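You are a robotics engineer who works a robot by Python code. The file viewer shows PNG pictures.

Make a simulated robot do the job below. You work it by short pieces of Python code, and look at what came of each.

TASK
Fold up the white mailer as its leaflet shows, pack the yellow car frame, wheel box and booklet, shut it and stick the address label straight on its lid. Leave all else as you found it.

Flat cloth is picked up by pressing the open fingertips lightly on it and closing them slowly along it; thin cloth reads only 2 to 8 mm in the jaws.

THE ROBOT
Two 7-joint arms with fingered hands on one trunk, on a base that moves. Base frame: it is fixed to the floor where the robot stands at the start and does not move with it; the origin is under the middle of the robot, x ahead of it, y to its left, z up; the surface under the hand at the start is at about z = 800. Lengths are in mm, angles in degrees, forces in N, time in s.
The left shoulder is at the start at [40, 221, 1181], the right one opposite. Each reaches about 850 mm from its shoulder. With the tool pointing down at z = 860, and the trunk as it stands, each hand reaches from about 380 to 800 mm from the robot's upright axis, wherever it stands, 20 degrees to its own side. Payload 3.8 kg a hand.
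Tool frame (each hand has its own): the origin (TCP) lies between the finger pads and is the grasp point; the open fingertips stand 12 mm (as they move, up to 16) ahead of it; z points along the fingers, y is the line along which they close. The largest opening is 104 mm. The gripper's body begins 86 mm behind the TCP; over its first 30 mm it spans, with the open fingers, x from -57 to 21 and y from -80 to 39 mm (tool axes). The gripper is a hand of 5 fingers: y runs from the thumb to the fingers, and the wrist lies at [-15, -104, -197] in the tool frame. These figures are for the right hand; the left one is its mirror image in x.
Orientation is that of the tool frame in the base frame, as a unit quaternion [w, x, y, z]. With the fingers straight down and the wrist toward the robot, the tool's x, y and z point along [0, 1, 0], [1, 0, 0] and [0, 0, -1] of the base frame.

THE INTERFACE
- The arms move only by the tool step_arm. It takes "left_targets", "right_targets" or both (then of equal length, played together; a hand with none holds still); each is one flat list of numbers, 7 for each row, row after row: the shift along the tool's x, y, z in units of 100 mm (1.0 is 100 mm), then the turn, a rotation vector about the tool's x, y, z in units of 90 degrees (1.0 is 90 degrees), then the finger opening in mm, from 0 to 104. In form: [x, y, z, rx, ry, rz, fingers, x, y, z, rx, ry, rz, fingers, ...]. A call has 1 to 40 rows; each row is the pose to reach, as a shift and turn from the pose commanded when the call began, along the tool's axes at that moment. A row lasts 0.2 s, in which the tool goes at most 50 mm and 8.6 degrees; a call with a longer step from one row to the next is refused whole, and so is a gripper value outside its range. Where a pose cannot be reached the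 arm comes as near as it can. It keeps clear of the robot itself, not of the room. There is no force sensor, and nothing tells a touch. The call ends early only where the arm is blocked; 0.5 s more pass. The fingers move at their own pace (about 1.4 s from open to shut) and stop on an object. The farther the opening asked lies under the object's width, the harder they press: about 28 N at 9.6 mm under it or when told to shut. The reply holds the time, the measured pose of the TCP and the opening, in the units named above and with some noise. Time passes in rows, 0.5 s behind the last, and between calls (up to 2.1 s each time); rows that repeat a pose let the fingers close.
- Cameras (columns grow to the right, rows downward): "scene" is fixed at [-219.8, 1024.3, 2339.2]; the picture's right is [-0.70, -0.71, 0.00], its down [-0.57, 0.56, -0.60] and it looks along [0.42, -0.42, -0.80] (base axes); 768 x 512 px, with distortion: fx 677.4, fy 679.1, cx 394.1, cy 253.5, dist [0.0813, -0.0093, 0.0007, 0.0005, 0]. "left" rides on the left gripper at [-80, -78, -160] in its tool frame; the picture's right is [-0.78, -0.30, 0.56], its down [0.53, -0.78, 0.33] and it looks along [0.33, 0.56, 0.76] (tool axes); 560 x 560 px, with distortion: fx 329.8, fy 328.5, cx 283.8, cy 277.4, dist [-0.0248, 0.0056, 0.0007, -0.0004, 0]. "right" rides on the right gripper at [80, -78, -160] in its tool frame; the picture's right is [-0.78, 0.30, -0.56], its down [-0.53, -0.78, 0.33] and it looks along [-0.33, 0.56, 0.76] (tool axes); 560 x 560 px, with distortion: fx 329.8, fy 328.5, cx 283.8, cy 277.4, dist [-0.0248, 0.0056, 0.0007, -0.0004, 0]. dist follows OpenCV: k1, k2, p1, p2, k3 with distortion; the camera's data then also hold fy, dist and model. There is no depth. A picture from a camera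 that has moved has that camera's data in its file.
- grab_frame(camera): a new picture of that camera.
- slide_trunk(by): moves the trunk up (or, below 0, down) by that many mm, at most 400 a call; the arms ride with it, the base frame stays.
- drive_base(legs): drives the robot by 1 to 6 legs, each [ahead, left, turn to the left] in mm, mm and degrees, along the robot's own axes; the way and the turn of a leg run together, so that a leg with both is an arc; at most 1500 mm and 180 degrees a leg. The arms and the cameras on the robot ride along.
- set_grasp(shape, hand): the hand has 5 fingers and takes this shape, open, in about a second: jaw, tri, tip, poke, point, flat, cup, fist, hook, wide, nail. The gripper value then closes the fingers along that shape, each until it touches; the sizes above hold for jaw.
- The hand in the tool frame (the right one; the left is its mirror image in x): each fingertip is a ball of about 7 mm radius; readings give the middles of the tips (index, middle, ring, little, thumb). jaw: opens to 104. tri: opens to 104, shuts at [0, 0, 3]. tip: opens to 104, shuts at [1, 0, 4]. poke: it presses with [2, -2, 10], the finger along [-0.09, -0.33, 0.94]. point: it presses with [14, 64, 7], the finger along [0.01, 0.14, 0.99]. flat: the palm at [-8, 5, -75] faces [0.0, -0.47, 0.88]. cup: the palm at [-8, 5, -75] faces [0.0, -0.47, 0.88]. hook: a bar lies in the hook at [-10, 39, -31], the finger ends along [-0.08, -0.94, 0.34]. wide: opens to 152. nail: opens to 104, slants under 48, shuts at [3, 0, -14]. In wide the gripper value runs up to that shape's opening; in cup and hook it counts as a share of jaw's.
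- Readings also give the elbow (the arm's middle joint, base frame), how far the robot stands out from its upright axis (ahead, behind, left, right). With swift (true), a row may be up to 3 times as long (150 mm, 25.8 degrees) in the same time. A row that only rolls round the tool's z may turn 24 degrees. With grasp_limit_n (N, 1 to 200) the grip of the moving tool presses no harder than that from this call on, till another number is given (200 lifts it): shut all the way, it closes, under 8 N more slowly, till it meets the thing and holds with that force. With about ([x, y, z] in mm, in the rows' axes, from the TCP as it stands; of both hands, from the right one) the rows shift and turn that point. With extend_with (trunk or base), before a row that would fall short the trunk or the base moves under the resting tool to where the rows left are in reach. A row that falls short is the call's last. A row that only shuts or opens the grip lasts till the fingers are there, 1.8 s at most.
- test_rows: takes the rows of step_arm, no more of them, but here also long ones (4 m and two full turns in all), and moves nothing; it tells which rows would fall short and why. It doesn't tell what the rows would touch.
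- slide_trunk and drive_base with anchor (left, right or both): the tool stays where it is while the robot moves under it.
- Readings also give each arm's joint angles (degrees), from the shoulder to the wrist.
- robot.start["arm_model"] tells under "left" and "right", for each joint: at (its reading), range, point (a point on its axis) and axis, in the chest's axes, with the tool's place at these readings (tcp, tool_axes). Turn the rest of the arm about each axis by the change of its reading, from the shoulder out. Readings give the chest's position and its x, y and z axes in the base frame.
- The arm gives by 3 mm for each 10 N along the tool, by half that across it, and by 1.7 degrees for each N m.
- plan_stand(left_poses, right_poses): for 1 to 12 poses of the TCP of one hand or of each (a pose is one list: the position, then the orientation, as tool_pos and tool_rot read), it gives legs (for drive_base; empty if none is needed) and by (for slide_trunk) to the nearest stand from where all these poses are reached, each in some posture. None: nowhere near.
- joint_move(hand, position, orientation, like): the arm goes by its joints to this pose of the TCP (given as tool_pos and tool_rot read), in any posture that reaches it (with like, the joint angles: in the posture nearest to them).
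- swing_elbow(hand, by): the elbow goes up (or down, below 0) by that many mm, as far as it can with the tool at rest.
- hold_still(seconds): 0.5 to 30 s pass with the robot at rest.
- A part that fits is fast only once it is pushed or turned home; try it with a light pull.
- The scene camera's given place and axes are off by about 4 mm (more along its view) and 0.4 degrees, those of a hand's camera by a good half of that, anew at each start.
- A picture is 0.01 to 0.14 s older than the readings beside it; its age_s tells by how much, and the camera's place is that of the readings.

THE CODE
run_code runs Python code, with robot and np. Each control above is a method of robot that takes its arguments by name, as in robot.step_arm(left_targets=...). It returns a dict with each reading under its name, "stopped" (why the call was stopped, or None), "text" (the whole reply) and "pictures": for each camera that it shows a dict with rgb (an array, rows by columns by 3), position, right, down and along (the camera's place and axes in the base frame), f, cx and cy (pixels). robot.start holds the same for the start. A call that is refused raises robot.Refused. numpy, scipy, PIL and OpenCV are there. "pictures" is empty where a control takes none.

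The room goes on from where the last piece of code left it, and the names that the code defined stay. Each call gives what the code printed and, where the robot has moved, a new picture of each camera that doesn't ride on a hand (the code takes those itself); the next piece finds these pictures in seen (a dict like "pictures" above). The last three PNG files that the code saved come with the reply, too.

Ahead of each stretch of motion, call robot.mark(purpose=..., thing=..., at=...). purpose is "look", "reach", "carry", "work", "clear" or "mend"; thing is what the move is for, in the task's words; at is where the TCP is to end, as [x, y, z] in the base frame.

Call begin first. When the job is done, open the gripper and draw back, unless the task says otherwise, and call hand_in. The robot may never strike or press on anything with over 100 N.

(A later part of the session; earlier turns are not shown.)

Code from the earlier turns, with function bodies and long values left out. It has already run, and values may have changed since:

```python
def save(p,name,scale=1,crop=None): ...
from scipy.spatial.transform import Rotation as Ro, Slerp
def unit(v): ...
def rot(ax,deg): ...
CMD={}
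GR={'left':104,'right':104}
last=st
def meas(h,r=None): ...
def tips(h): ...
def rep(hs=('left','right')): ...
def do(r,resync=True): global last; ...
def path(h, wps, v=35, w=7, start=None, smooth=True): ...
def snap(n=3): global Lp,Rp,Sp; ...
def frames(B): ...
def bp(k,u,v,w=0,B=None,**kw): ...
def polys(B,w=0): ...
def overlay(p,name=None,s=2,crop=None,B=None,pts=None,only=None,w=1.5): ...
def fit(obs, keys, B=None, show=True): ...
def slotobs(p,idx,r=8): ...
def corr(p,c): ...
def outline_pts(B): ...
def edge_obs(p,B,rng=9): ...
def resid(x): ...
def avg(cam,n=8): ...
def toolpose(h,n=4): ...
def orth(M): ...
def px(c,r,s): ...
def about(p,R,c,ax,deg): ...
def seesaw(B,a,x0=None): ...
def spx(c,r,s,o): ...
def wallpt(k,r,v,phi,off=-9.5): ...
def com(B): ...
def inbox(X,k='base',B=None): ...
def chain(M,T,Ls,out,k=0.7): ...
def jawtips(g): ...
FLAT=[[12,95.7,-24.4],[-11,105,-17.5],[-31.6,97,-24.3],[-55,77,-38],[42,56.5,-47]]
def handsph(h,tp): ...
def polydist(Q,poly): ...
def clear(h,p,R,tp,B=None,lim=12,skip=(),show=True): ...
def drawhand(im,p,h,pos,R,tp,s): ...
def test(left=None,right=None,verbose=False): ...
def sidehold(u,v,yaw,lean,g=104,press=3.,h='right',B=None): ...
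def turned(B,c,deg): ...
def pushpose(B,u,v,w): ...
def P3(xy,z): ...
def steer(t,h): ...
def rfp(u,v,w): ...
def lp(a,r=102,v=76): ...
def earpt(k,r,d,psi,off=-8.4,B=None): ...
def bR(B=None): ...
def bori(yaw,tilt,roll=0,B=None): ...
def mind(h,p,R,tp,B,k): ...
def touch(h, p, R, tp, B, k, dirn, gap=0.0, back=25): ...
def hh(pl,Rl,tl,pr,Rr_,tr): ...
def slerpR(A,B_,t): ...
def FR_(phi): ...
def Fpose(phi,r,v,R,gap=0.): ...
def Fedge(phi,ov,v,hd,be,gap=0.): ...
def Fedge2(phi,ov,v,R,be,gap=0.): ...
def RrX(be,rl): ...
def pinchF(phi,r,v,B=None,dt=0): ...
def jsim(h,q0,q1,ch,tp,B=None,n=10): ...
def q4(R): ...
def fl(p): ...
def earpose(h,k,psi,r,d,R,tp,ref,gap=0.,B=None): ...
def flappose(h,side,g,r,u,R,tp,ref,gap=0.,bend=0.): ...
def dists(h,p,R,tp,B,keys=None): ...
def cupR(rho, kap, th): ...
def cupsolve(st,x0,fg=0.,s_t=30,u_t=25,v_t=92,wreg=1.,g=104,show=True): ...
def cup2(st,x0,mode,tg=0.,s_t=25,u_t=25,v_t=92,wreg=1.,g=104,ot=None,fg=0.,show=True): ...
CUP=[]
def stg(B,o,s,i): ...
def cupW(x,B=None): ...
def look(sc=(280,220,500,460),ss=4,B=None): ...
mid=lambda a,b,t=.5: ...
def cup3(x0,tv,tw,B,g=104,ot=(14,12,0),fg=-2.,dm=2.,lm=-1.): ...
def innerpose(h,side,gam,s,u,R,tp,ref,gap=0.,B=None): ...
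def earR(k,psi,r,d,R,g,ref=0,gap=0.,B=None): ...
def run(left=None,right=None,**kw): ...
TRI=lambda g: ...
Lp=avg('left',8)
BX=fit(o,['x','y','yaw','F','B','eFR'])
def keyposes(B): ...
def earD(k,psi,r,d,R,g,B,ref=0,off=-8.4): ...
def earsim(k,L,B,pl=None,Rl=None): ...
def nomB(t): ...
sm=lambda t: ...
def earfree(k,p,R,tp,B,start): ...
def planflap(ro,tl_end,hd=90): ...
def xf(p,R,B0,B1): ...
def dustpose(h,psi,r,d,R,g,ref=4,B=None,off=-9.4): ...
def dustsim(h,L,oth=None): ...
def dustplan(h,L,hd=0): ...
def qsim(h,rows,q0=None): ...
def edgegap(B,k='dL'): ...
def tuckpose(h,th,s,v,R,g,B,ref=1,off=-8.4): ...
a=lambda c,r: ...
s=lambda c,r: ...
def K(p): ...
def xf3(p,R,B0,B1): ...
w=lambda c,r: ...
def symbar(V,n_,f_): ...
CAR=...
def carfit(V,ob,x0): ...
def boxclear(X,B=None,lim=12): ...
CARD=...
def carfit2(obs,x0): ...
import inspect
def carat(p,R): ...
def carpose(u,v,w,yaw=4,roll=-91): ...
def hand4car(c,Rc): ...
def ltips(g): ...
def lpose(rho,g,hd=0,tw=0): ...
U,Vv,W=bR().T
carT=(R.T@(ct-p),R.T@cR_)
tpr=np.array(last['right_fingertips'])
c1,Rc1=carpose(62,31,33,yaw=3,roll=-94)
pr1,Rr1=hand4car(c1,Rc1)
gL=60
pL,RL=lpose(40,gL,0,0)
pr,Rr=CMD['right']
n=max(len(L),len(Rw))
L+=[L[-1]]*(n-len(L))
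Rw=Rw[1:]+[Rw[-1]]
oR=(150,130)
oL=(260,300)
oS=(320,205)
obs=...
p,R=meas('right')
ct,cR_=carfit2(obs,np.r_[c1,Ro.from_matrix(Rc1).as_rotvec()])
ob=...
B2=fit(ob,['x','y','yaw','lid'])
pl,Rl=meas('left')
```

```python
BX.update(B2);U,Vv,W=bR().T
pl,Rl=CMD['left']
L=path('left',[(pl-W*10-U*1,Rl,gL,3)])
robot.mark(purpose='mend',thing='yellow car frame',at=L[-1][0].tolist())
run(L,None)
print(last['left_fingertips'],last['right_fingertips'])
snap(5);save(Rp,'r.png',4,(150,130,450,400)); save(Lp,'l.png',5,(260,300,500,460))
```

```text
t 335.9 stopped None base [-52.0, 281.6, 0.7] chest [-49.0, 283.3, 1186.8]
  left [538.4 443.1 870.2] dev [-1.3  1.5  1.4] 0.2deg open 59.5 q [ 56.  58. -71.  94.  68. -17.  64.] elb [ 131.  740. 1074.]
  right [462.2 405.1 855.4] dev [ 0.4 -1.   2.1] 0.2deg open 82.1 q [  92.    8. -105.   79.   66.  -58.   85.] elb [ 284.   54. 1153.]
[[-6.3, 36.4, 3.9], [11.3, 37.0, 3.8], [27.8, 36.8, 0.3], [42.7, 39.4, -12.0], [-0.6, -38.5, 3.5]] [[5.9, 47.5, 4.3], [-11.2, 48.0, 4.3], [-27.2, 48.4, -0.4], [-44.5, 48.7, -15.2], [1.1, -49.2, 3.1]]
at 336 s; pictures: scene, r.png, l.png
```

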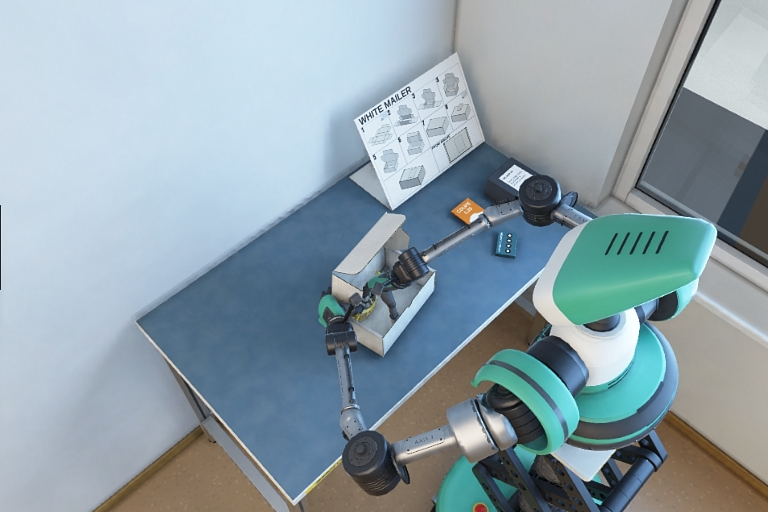

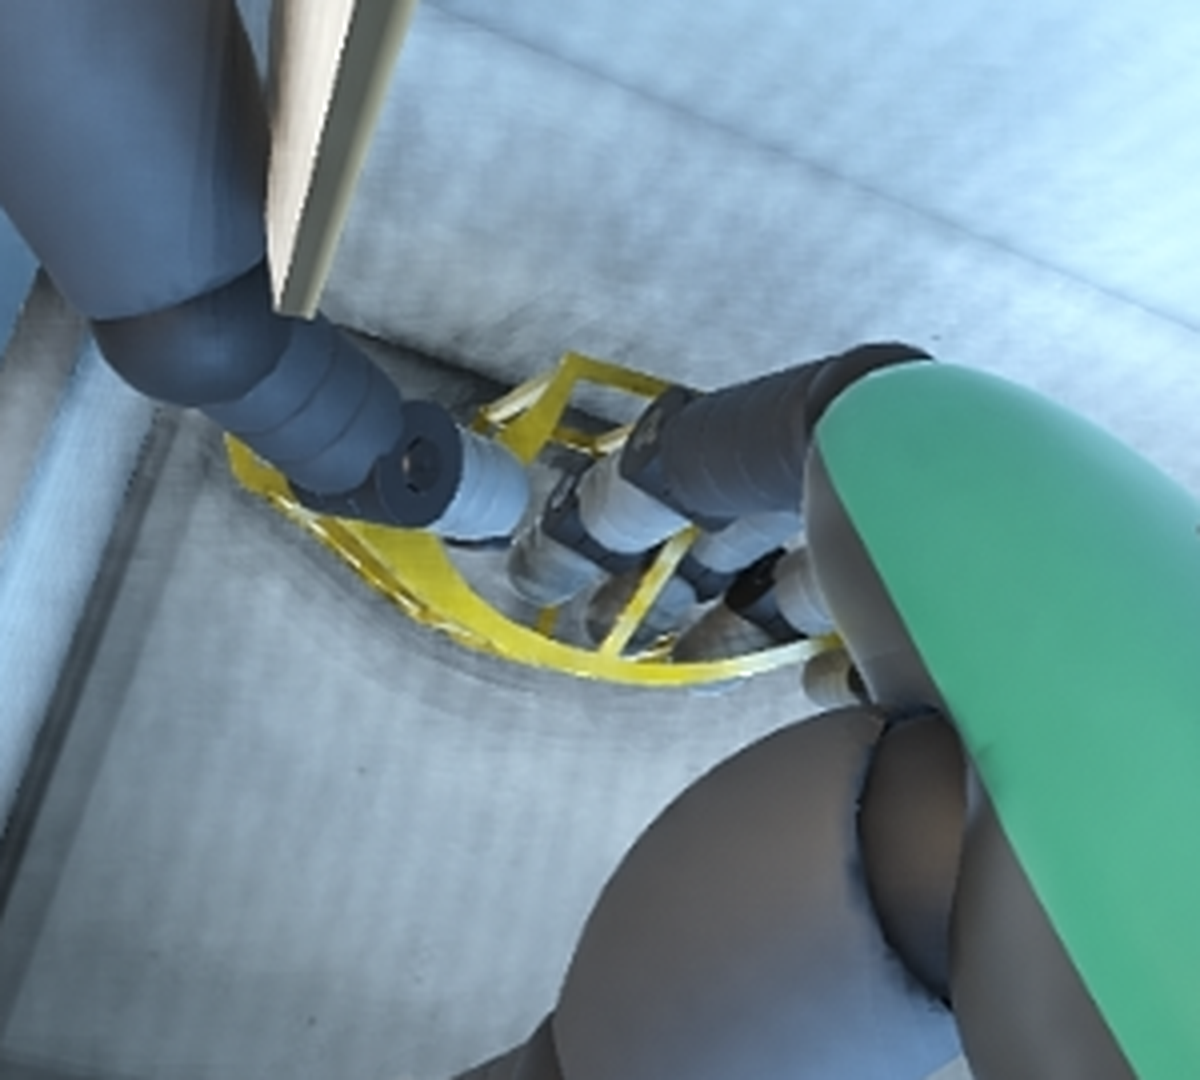

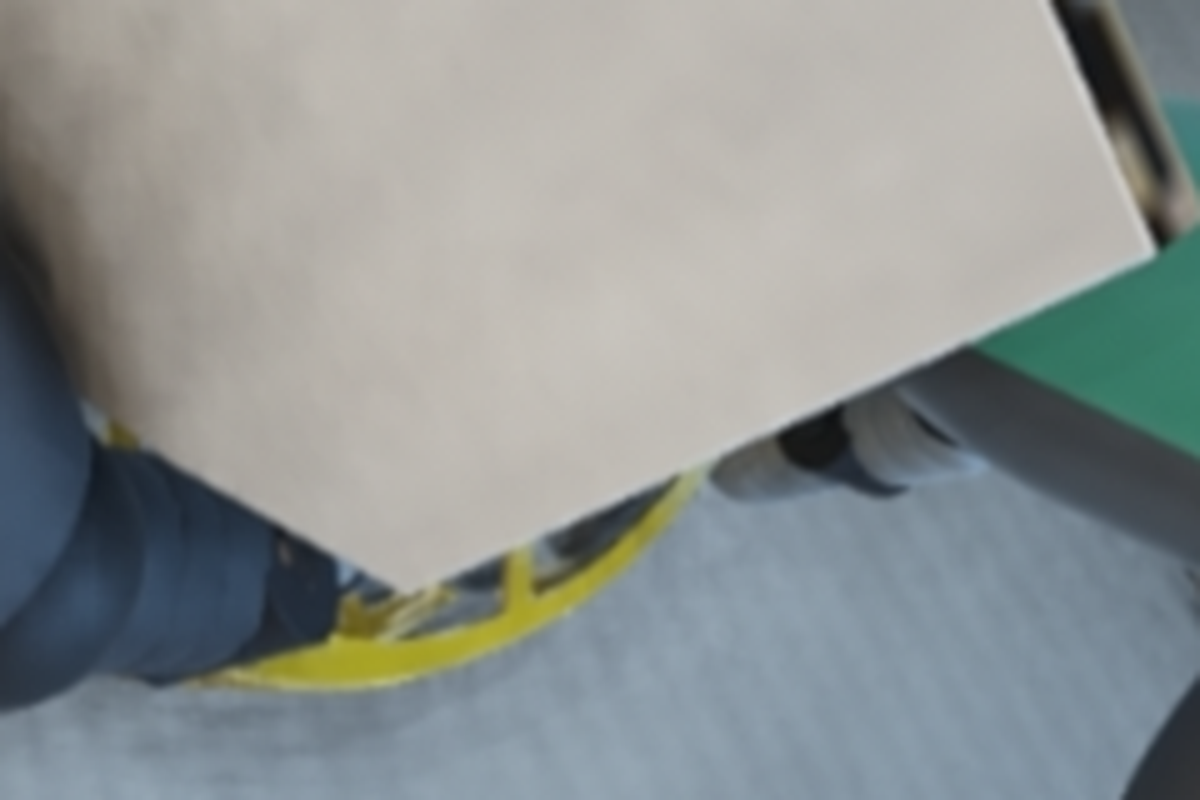

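```python
pl,Rl=CMD['left'];pr,Rr=CMD['right']
L=path('left',[(pl-W*4.5,Rl,gL,2.3)])
d=unit(0.25*U-0.22*Vv+0.95*W)
Rw=[(pr,Rr,82)]*2
n=11
for i in range(1,n+1):
    s_=i/n;Rw.append((pr+d*27*s_,rot(U,-4*s_)@Rr,82+(0 if s_<.3 else 4 if s_<.6 else 8 if s_<.85 else 12)))
robot.mark(purpose='mend',thing='yellow car frame',at=Rw[-1][0].tolist())
if test(L+[L[-1]]*(len(Rw)-len(L)),Rw): run(L,Rw,pad=True)
print(last['left_fingertips'],last['right_fingertips'])
snap(5);save(Rp,'r.png',4,(150,130,450,400)); save(Lp,'l.png',5,(260,300,500,460)); save(Sp,'s.png',7,(320,205,450,360))
```

```text
left 13 rows: every row is in reach
right 13 rows: every row is in reach
t 339.0 stopped None base [-52.0, 281.6, 0.7] chest [-49.2, 282.9, 1186.8]
  left [540.1 441.5 867.6] dev [ 0.4 -0.1  3.3] 0.2deg open 61.2 q [ 56.  57. -71.  93.  68. -17.  64.] elb [ 132.  736. 1073.]
  right [469.2 401.1 879.9] dev [-0.3 -0.5  1.1] 0.2deg open 92.5 q [  95.    6. -104.   78.   68.  -63.   83.] elb [ 286.   64. 1170.]
[[-6.3, 36.4, 3.9], [11.3, 37.0, 3.8], [27.8, 36.8, 0.3], [42.7, 39.4, -12.0], [5.0, -39.1, 2.9]] [[5.6, 53.8, 3.3], [-11.1, 54.0, 4.1], [-27.1, 55.9, 0.3], [-45.9, 54.6, -16.9], [2.3, -53.4, 3.3]]
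at 339 s; pictures: scene, r.png, l.png, s.png
```

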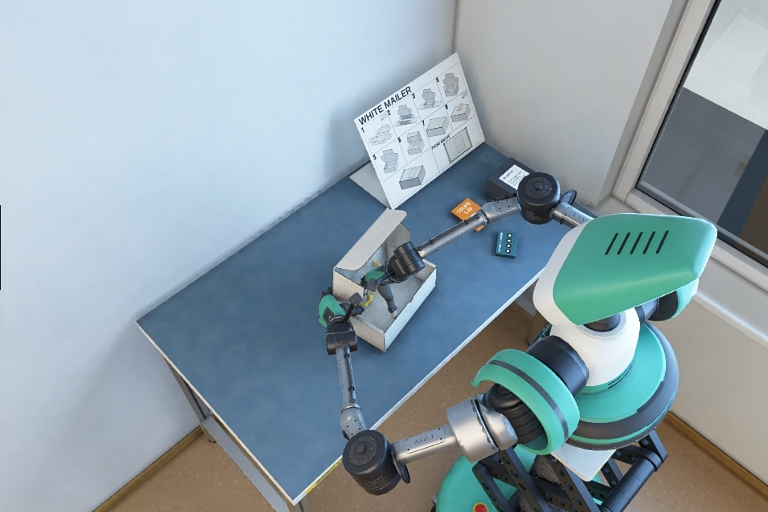

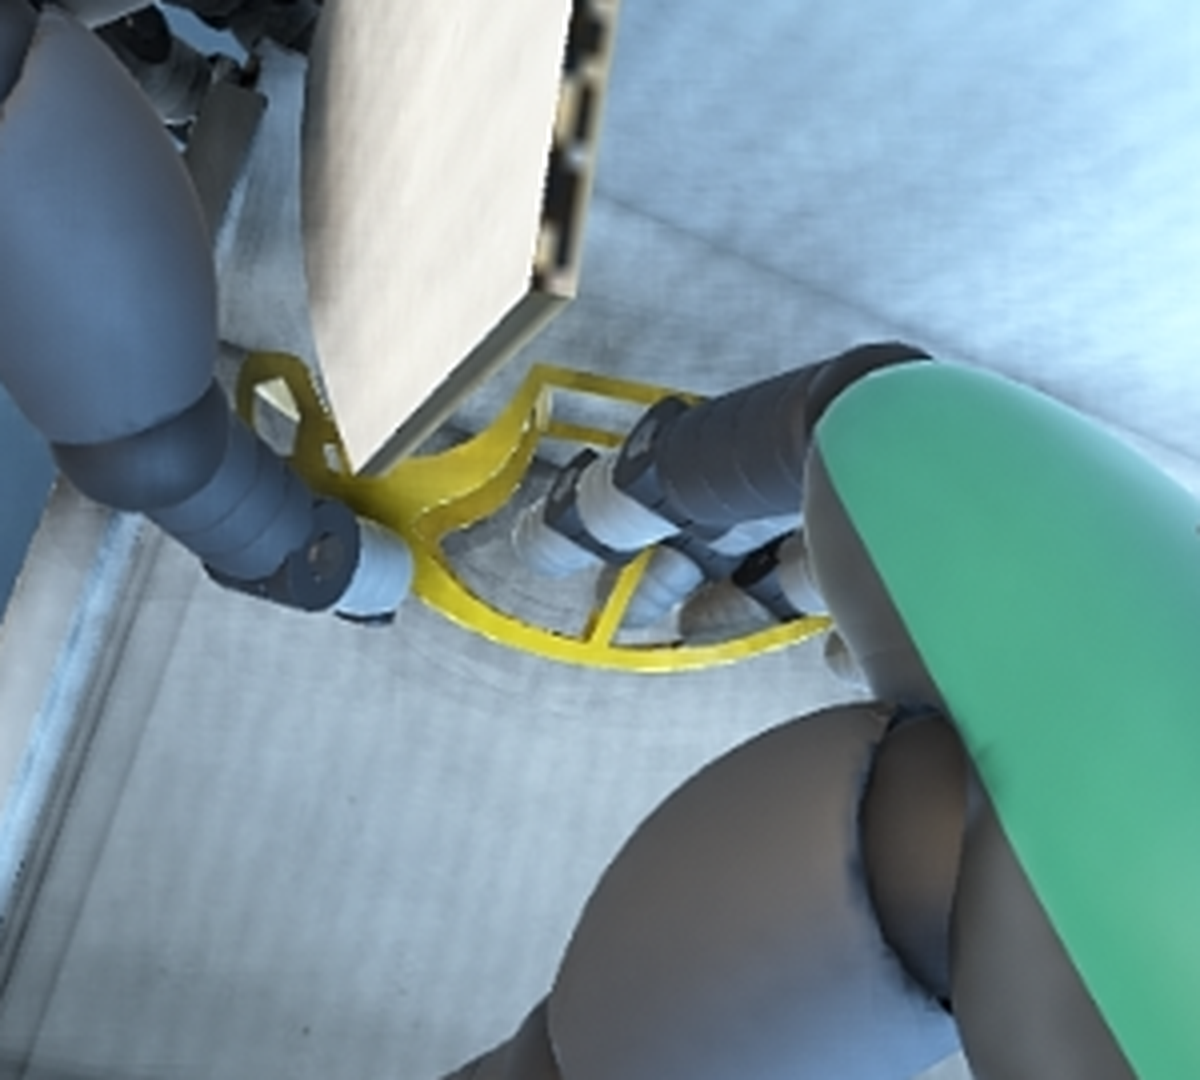

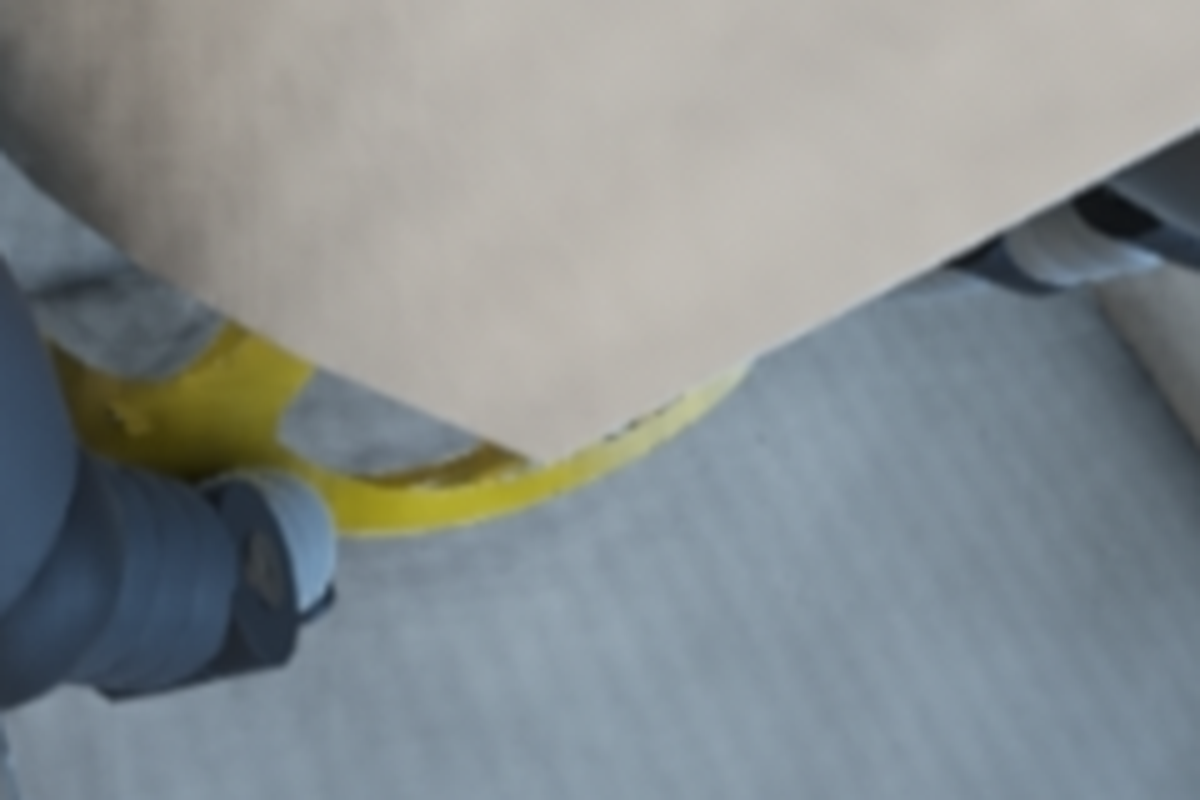

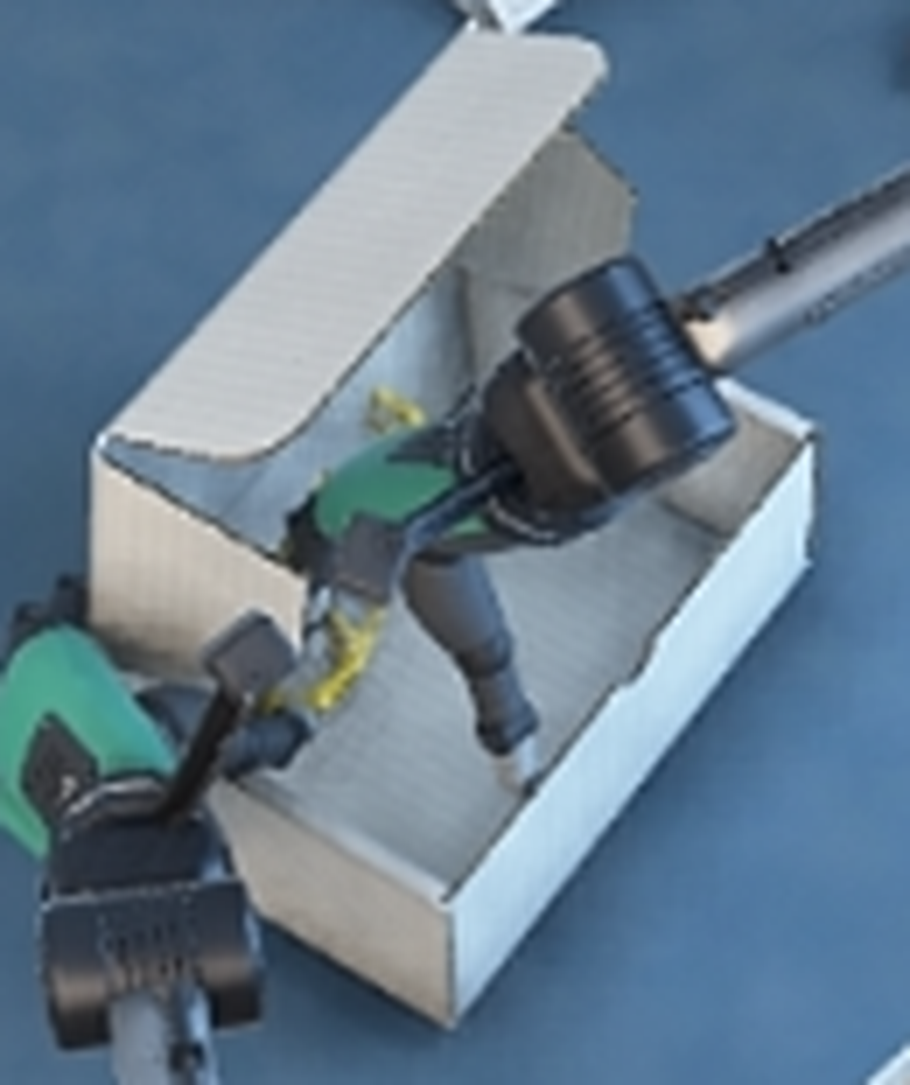

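```python
oS=(320,205)
ob=[(Sp,'oL',(-81,124),spx(452,1028,7,oS)),(Sp,'oL',(-81,212),spx(450,903,7,oS)),(Sp,'lid',(322,112),spx(102,438,7,oS)),(Sp,'lid',(322,-112),spx(475,26,7,oS)),(Sp,'oR',(-81,-212),spx(819,430,7,oS)),(Sp,'oR',(-81,-124),spx(810,565,7,oS))]
B2=fit(ob,['x','y','yaw','lid']);fit(ob,['x','y','z','yaw','lid','pitch','roll'])
overlay(Rp,'r.png',2,None,B2);overlay(Lp,'l.png',2,None,B2)
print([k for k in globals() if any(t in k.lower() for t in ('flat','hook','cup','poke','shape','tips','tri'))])
print(robot.start.keys());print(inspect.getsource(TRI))
print(last['text'])
```

```text
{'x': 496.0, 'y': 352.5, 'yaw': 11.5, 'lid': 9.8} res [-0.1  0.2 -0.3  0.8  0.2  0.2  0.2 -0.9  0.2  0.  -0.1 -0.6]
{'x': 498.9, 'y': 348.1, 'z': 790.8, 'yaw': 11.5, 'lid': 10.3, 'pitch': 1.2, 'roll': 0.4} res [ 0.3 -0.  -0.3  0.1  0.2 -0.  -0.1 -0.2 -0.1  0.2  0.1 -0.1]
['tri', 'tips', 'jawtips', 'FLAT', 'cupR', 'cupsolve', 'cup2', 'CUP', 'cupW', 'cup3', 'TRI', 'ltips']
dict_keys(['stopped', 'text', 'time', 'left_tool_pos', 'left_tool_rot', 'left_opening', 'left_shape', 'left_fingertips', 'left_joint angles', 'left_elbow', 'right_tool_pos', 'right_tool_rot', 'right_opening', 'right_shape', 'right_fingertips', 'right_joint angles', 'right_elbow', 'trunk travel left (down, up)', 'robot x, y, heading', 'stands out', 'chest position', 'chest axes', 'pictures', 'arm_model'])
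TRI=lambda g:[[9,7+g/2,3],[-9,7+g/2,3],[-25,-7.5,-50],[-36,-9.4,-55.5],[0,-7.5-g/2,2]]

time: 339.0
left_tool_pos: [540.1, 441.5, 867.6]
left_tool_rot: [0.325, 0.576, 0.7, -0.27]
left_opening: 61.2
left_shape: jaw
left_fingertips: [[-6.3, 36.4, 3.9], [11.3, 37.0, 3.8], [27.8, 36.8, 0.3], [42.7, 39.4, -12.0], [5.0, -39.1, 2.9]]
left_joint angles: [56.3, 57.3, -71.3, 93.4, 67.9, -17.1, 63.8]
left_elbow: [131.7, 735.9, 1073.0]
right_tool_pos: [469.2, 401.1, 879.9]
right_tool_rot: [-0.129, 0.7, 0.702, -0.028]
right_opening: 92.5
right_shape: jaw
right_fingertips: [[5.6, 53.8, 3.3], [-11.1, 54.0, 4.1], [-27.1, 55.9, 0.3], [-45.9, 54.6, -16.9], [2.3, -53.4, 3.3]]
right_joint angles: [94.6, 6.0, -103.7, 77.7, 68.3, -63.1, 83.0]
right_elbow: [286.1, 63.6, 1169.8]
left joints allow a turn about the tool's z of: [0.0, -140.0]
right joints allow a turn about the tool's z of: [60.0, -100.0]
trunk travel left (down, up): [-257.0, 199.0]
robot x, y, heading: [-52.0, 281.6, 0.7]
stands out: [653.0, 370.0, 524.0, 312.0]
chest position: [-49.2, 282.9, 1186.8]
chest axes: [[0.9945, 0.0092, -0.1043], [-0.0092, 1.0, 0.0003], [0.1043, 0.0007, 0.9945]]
at 339 s; pictures: r.png, l.png
```

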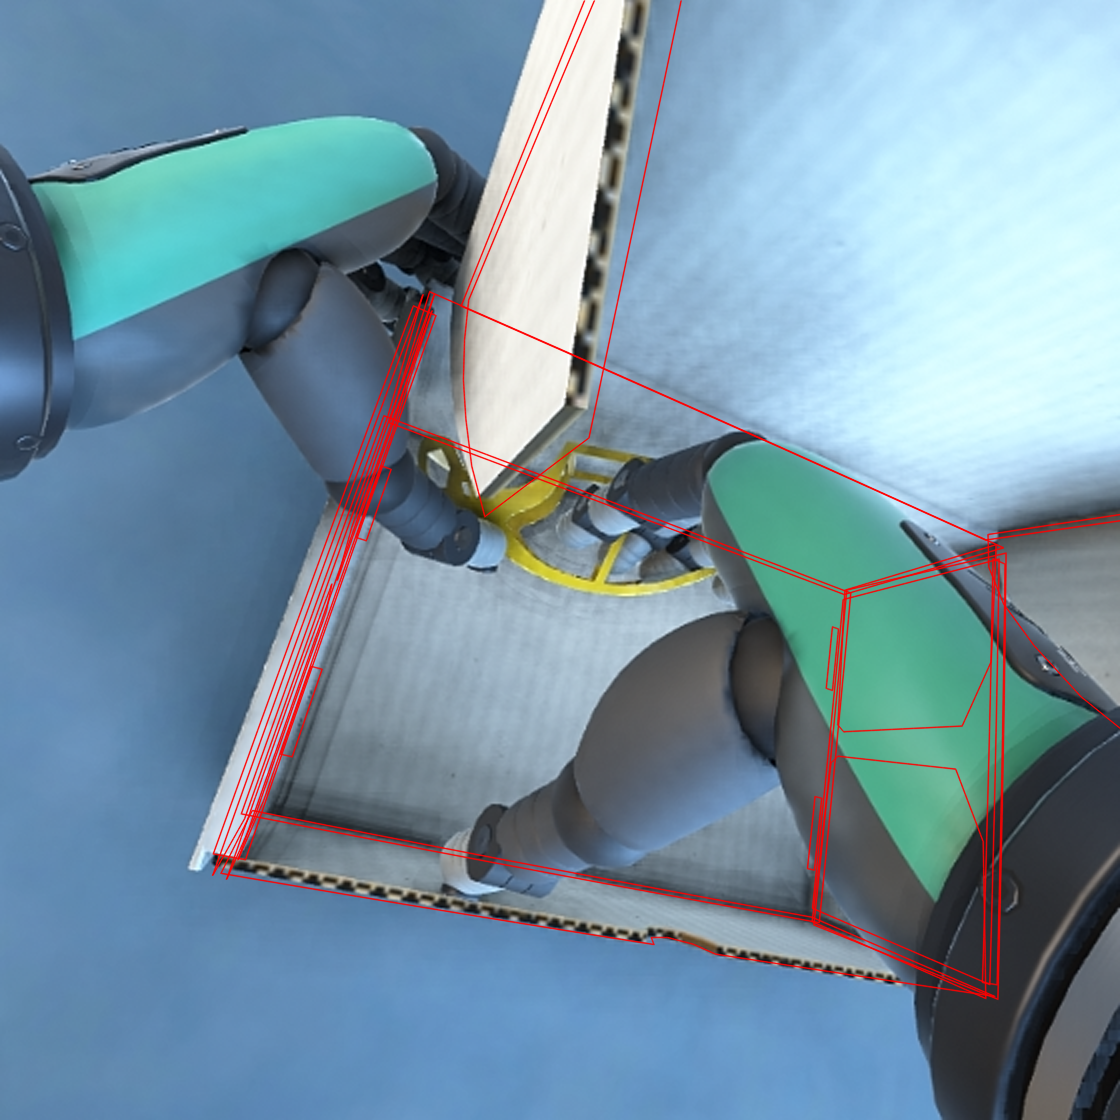

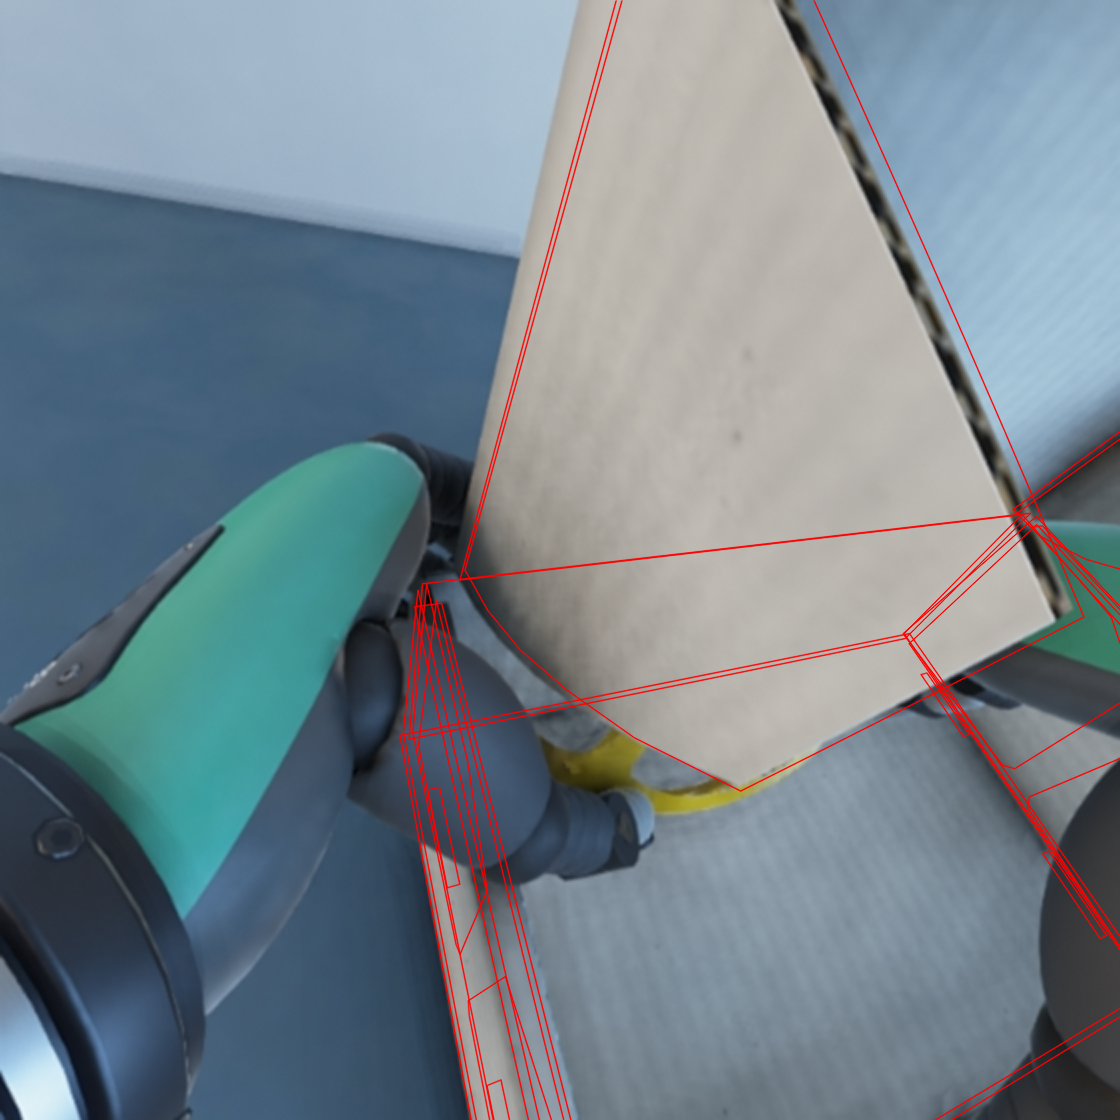

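```python
print('FLAT',FLAT);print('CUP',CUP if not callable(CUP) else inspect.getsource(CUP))
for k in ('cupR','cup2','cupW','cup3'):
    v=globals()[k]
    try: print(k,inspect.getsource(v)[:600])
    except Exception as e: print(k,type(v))
```

```text
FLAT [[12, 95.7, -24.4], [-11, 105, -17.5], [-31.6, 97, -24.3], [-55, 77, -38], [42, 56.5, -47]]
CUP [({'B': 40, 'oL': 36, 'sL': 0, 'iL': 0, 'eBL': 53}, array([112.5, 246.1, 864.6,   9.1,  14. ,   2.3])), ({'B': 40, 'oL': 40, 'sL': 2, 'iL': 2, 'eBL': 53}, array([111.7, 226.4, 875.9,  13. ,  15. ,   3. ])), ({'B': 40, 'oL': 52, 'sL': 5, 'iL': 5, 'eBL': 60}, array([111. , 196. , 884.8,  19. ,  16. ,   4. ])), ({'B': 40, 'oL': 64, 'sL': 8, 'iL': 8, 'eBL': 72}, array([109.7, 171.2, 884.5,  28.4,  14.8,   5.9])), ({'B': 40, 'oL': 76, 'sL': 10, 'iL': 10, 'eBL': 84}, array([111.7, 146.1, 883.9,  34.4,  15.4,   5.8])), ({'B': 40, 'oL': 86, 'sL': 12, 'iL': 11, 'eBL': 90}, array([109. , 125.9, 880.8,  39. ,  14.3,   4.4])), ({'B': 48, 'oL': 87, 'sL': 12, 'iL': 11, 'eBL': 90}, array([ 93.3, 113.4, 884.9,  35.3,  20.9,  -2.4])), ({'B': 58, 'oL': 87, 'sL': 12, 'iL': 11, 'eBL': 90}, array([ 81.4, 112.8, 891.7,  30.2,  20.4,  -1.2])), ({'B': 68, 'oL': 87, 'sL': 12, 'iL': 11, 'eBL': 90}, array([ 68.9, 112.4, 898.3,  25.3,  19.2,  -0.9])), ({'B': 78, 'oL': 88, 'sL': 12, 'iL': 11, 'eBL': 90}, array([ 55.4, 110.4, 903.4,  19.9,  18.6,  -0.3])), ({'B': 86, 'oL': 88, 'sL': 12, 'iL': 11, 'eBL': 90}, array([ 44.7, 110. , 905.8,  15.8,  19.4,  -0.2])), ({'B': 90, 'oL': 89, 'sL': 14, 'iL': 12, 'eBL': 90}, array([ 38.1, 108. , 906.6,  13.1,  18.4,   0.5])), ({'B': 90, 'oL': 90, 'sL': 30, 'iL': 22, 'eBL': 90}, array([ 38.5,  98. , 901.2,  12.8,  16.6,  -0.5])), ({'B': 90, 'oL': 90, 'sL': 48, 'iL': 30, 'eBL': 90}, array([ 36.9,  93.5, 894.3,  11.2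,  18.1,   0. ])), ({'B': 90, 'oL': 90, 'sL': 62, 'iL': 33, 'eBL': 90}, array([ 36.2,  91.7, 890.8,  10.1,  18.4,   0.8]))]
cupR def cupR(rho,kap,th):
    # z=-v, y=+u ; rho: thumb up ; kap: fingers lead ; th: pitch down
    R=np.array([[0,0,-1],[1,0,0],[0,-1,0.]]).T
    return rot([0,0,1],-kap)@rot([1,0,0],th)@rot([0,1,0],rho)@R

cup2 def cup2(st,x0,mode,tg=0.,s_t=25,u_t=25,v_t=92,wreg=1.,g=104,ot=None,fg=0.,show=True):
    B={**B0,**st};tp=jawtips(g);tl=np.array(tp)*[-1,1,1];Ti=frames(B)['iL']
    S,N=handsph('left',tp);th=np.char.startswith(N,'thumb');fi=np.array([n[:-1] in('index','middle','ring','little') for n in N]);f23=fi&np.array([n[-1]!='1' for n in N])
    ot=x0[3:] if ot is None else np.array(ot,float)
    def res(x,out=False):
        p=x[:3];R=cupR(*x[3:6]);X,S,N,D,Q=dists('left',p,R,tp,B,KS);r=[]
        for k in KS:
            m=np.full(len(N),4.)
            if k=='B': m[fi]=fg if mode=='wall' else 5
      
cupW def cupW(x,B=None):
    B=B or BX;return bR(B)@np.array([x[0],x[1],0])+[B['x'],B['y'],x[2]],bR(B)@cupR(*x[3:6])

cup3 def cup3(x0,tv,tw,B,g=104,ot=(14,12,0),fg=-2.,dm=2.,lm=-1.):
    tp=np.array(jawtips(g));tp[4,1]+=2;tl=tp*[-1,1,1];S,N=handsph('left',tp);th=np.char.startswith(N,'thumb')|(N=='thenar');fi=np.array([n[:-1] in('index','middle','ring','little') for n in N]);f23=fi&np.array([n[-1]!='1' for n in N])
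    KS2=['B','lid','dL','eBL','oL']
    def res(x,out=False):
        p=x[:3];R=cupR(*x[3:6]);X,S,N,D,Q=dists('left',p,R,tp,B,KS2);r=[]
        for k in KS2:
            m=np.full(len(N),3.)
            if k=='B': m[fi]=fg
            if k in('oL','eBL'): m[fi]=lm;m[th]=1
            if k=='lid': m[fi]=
at 339 s; pictures: none, as the robot has not moved
```

```python
BX.update(B2);BX['dL']=97;U,Vv,W=bR().T
pl,Rl=CMD['left'];pr,Rr=CMD['right']
print(inbox(pl),inbox(pr),(bR().T@Rr).round(2).tolist())
dl=unit(Vv*np.cos(np.radians(36))+W*np.sin(np.radians(36)))
pa=pl+W*9-U*7
L=path('left',[(pa,Rl,100,4)])+[]
L+=path('left',[(pa+dl*30,Rl,100,10),(pa+dl*140,Rl,100,25)],start=(pa,Rl))
pr1=bp('base',-9,16,60);Rr1=bori(-5,-4,4)
print((bR().T@Rr1).round(2).tolist())
Rw=[(pr,Rr,92)]*3+path('right',[(pr1,Rr1,84,7)],w=3)
n=max(len(L),len(Rw));Rw+= [Rw[-1]]*(n-len(Rw));L+=[L[-1]]*(n-len(L))
for a_,b_ in zip(L,Rw):
    print(inbox(a_[0]).round(),clear('left',a_[0],a_[1],jawtips(a_[2]),lim=5,skip=('eBL','eFL','iL'),show=False),hh(a_[0],a_[1],jawtips(a_[2]),b_[0],b_[1],tpr),clear('right',b_[0],b_[1],jawtips(b_[2]),lim=8,show=False))
ok=test(L,Rw);print(qsim('left',L))
```

```text
[60.7 78.5 63. ] [-16.1  53.4  77.5] [[0.21, 0.96, -0.19], [0.97, -0.17, 0.18], [0.14, -0.22, -0.97]]
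[[0.09, 0.99, -0.06], [0.99, -0.08, 0.08], [0.07, -0.07, -1.0]]
[58. 79. 66.] {'dL': ('thenar', 3), 'sL': ('thumb2', 1)} (6, 'camera', 'camera') {'F': ('thumb3', 5)}
[56. 79. 69.] {'lid': ('index1', 4), 'dL': ('thenar', 3), 'sL': ('thumb2', 3)} (3, 'camera', 'camera') {'F': ('thumb3', 5)}
[54. 79. 72.] {'lid': ('index1', 2), 'dL': ('index1', 2)} (0, 'camera', 'camera') {'F': ('thumb3', 5)}
[54. 86. 77.] {'sL': ('thumb2', 4)} (7, 'camera', 'camera') {}
[54. 94. 83.] {'sL': ('thumb2', 3)} (17, 'camera', 'camera') {}
[ 54. 101.  88.] {'sL': ('thumb3', 2)} (30, 'camera', 'camera') {'F': ('thumb2', 8)}
[ 54. 117. 100.] {'oL': ('thumb3', 4), 'sL': ('thumb3', 1)} (52, 'camera', 'camera') {'F': ('thumb2', 7)}
[ 54. 136. 114.] {} (80, 'camera', 'camera') {'F': ('thumb2', 8)}
[ 54. 154. 127.] {} (109, 'camera', 'camera') {}
[ 54. 173. 141.] {} (113, 'thumb2', 'camera') {}
[ 54. 192. 154.] {} (118, 'thumb2', 'camera') {}
left 11 rows: every row is in reach
right 11 rows: every row is in reach
('emax 0 mmin 44 dq 7', array([ 47.,  75., -52., 100., 103., -26.,  33.]))
at 339 s; pictures: scene
```

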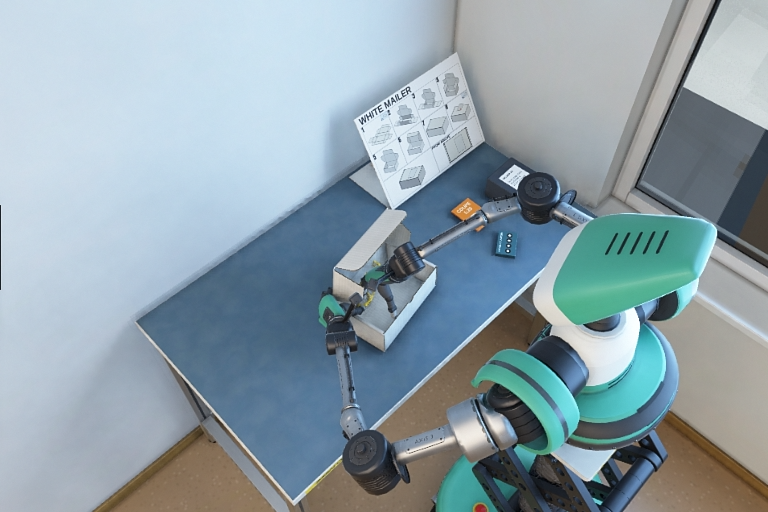

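```python
dl=unit(Vv*np.cos(np.radians(43))+W*np.sin(np.radians(43)))
pa=pl+W*11-U*2
L=path('left',[(pa,Rl,100,3.7)])
L+=path('left',[(pa+dl*30,Rl,100,10),(pa+dl*140,Rl,100,25)],start=(pa,Rl))
pr1=bp('base',-14,18,59);Rr1=bori(-6,-5,4)
Rw=[(pr,Rr,92)]*2+path('right',[(pr1,Rr1,70,7)],w=3)
Rw=[(r[0],r[1],g_) for r,g_ in zip(Rw,[92,92,88,84,80,76,72,70,70,70,70])]
n=max(len(L),len(Rw));Rw+= [Rw[-1]]*(n-len(Rw));L+=[L[-1]]*(n-len(L))
for a_,b_ in zip(L,Rw):
    print(inbox(a_[0]).round(),clear('left',a_[0],a_[1],jawtips(a_[2]),lim=5,skip=('eBL','eFL','iL'),show=False),hh(a_[0],a_[1],jawtips(a_[2]),b_[0],b_[1],tpr),clear('right',b_[0],b_[1],jawtips(b_[2]),lim=8,show=False))
robot.mark(purpose='mend',thing='yellow car frame',at=pr1.tolist())
if test(L,Rw): run(L,Rw)
print(last['left_fingertips'],last['right_fingertips'])
look((280,200,500,440))
```

```text
[60. 79. 66.] {'dL': ('thenar', 3), 'sL': ('thumb2', 1)} (7, 'camera', 'camera') {'F': ('thumb3', 5)}
[60. 79. 68.] {'dL': ('thenar', 2), 'sL': ('thumb2', 3)} (5, 'camera', 'camera') {'F': ('thumb3', 5)}
[59. 79. 71.] {'dL': ('thenar', 1), 'sL': ('thumb2', 4)} (6, 'camera', 'camera') {'F': ('thumb3', 6)}
[59. 79. 74.] {'dL': ('thenar', 1)} (8, 'camera', 'camera') {'F': ('thumb3', 7)}
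[59. 85. 80.] {} (17, 'camera', 'camera') {'F': ('thumb2', 7)}
[59. 92. 87.] {} (29, 'camera', 'camera') {'F': ('thumb2', 7)}
[59. 99. 93.] {} (43, 'camera', 'camera') {'F': ('thumb2', 8)}
[ 59. 113. 106.] {} (66, 'camera', 'camera') {}
[ 59. 130. 122.] {} (86, 'camera', 'camera') {}
[ 59. 147. 138.] {} (102, 'thumb2', 'camera') {}
[ 59. 164. 154.] {} (101, 'thumb2', 'camera') {}
[ 59. 181. 169.] {} (104, 'thumb3', 'camera') {}
left 12 rows: every row is in reach
right 12 rows: every row is in reach
t 341.9 stopped None base [-52.0, 281.6, 0.7] chest [-49.4, 283.5, 1185.6]
  left [515.6 542.6 969.6] dev [-1.7  1.1 -1.2] 0.2deg open 98.2 q [ 61.  76. -66. 101. 104. -25.  36.] elb [  72.  783. 1136.]
  right [478.3 367.8 862.1] dev [-0.4  0.4  1.8] 0.4deg open 69.4 q [  96.   10. -109.   85.   59.  -60.   85.] elb [ 285.   40. 1171.]
[[-5.6, 56.8, 2.7], [11.2, 56.9, 3.8], [28.3, 58.3, 0.2], [43.0, 56.5, -18.9], [-0.2, -58.2, 1.6]] [[5.9, 41.9, 4.4], [-11.1, 42.0, 4.4], [-29.1, 42.8, -0.1], [-42.3, 43.4, -13.4], [-0.2, -41.9, 3.9]]
at 342 s; pictures: scene, s.png, l.png, r.png
```

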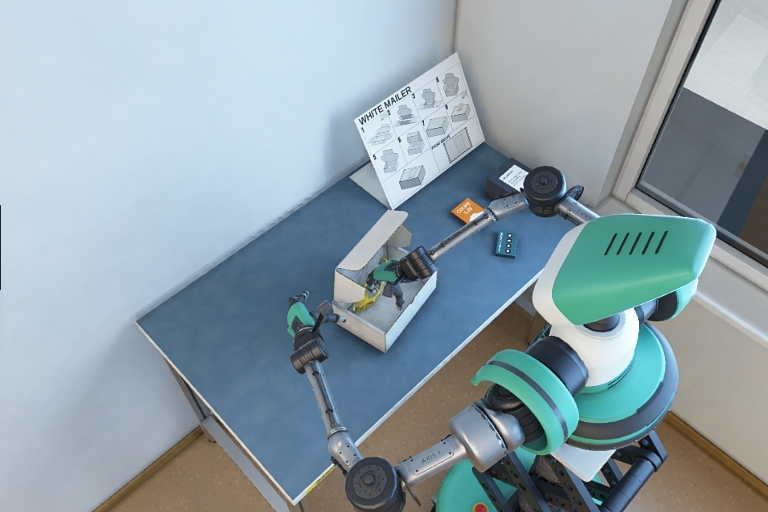

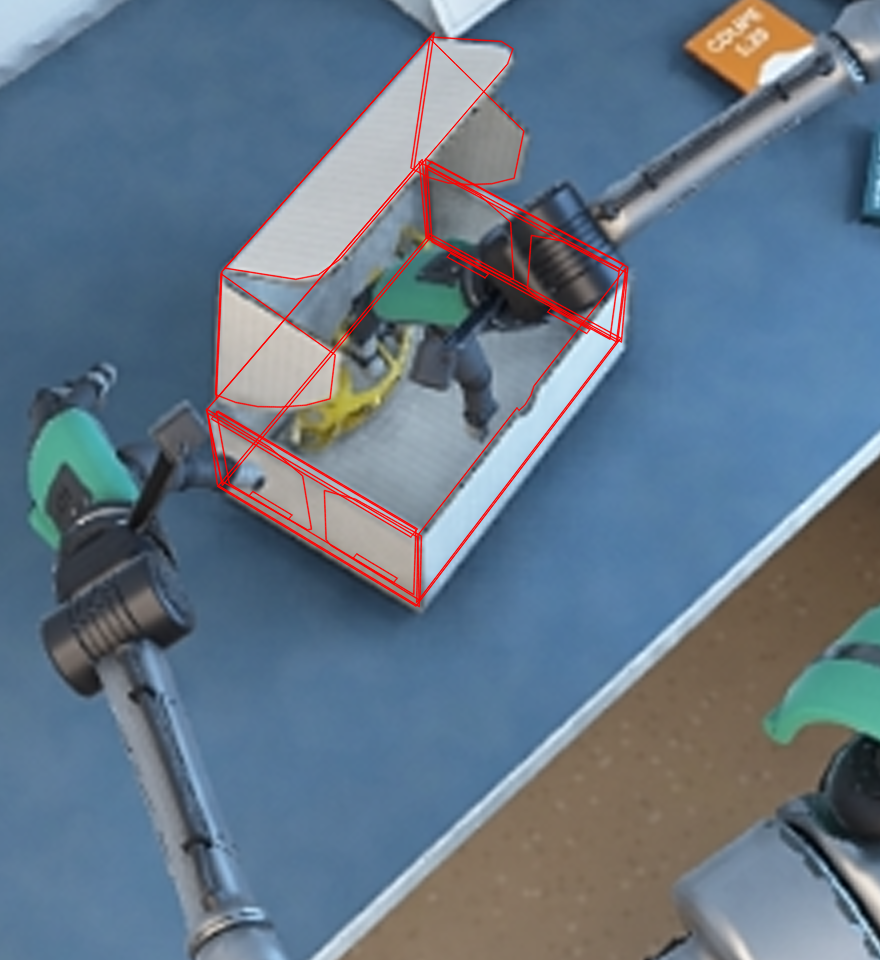

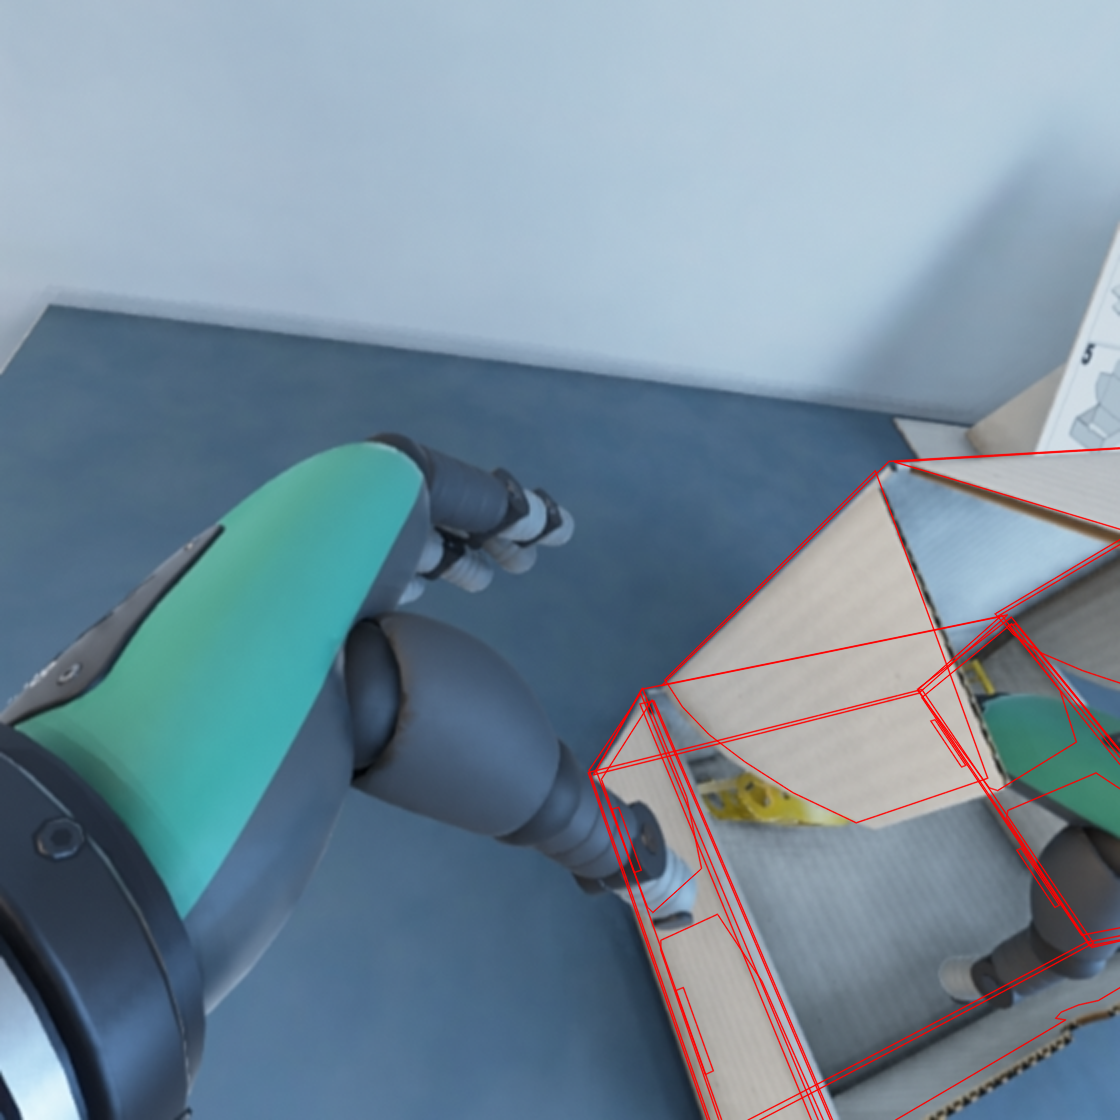

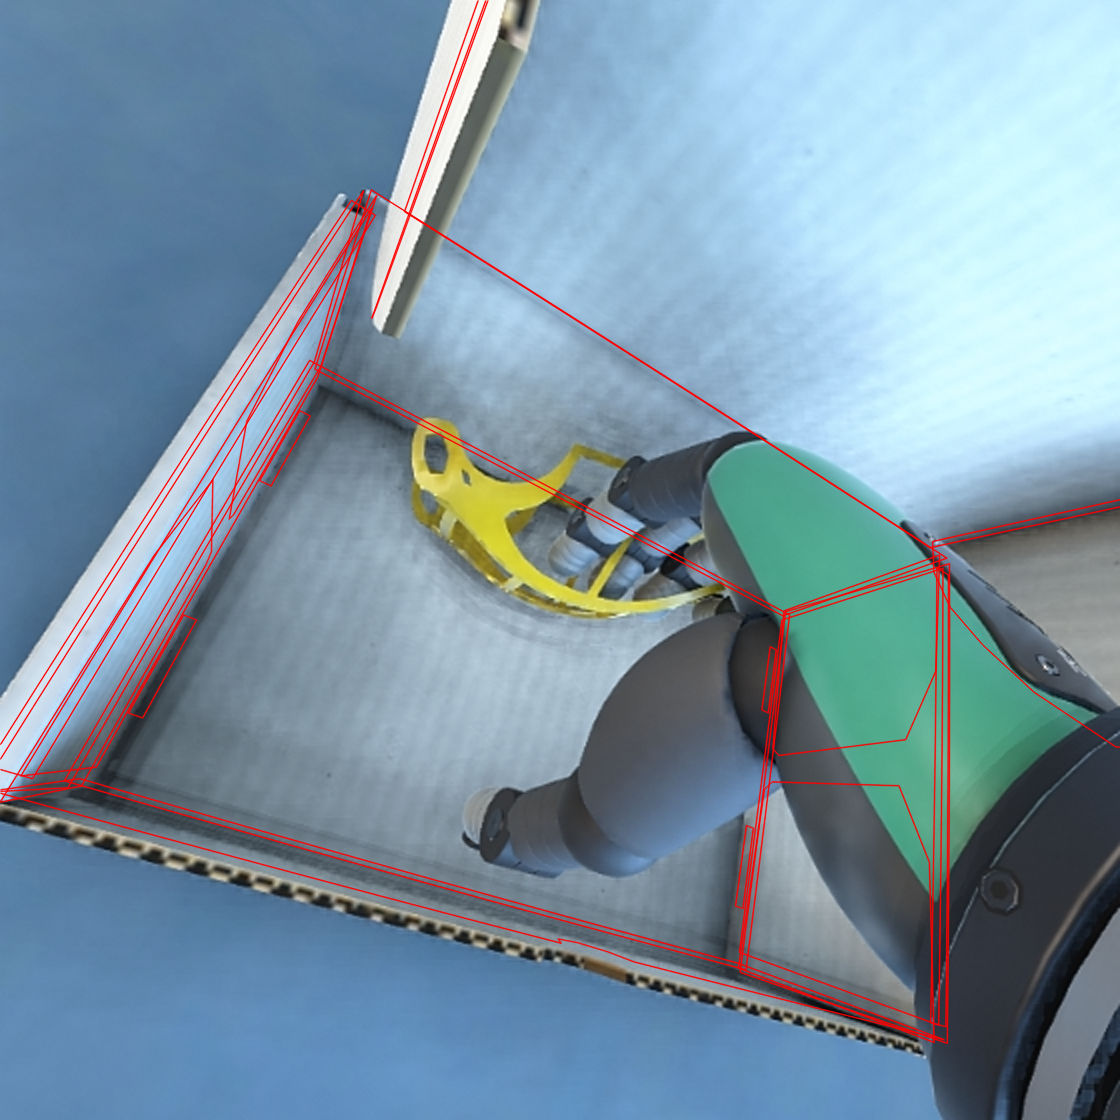

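```python
robot.mark(purpose='mend',thing='yellow car frame',at=CMD['right'][0].tolist())
do(robot.set_grasp(shape='hook',hand='right'),False);GR['right']=104
rep();print(last['right_fingertips'],last['right_opening'])
snap(4);save(Rp,'r.png',2); save(Lp,'l.png',4,(300,300,560,560)); save(Sp,'s.png',7,(320,200,450,355))
```

```text
t 343.6 stopped None base [-52.0, 281.6, 0.7] chest [-49.2, 283.4, 1185.6]
  left [516.  542.5 970.1] dev [-1.3  1.  -0.7] 0.2deg open 98.2 q [ 61.  76. -66. 100. 104. -25.  36.] elb [  72.  783. 1136.]
  right [478.4 367.8 862.1] dev [-0.3  0.4  1.8] 0.4deg open 40.0 q [  96.   10. -109.   85.   59.  -60.   84.] elb [ 285.   40. 1171.]
[[7.6, 35.2, -15.9], [-10.0, 42.2, -7.9], [-27.7, 36.8, -13.0], [-46.4, 24.7, -28.9], [47.9, 50.4, -42.7]] 40.0
at 344 s; pictures: scene, r.png, l.png, s.png
```

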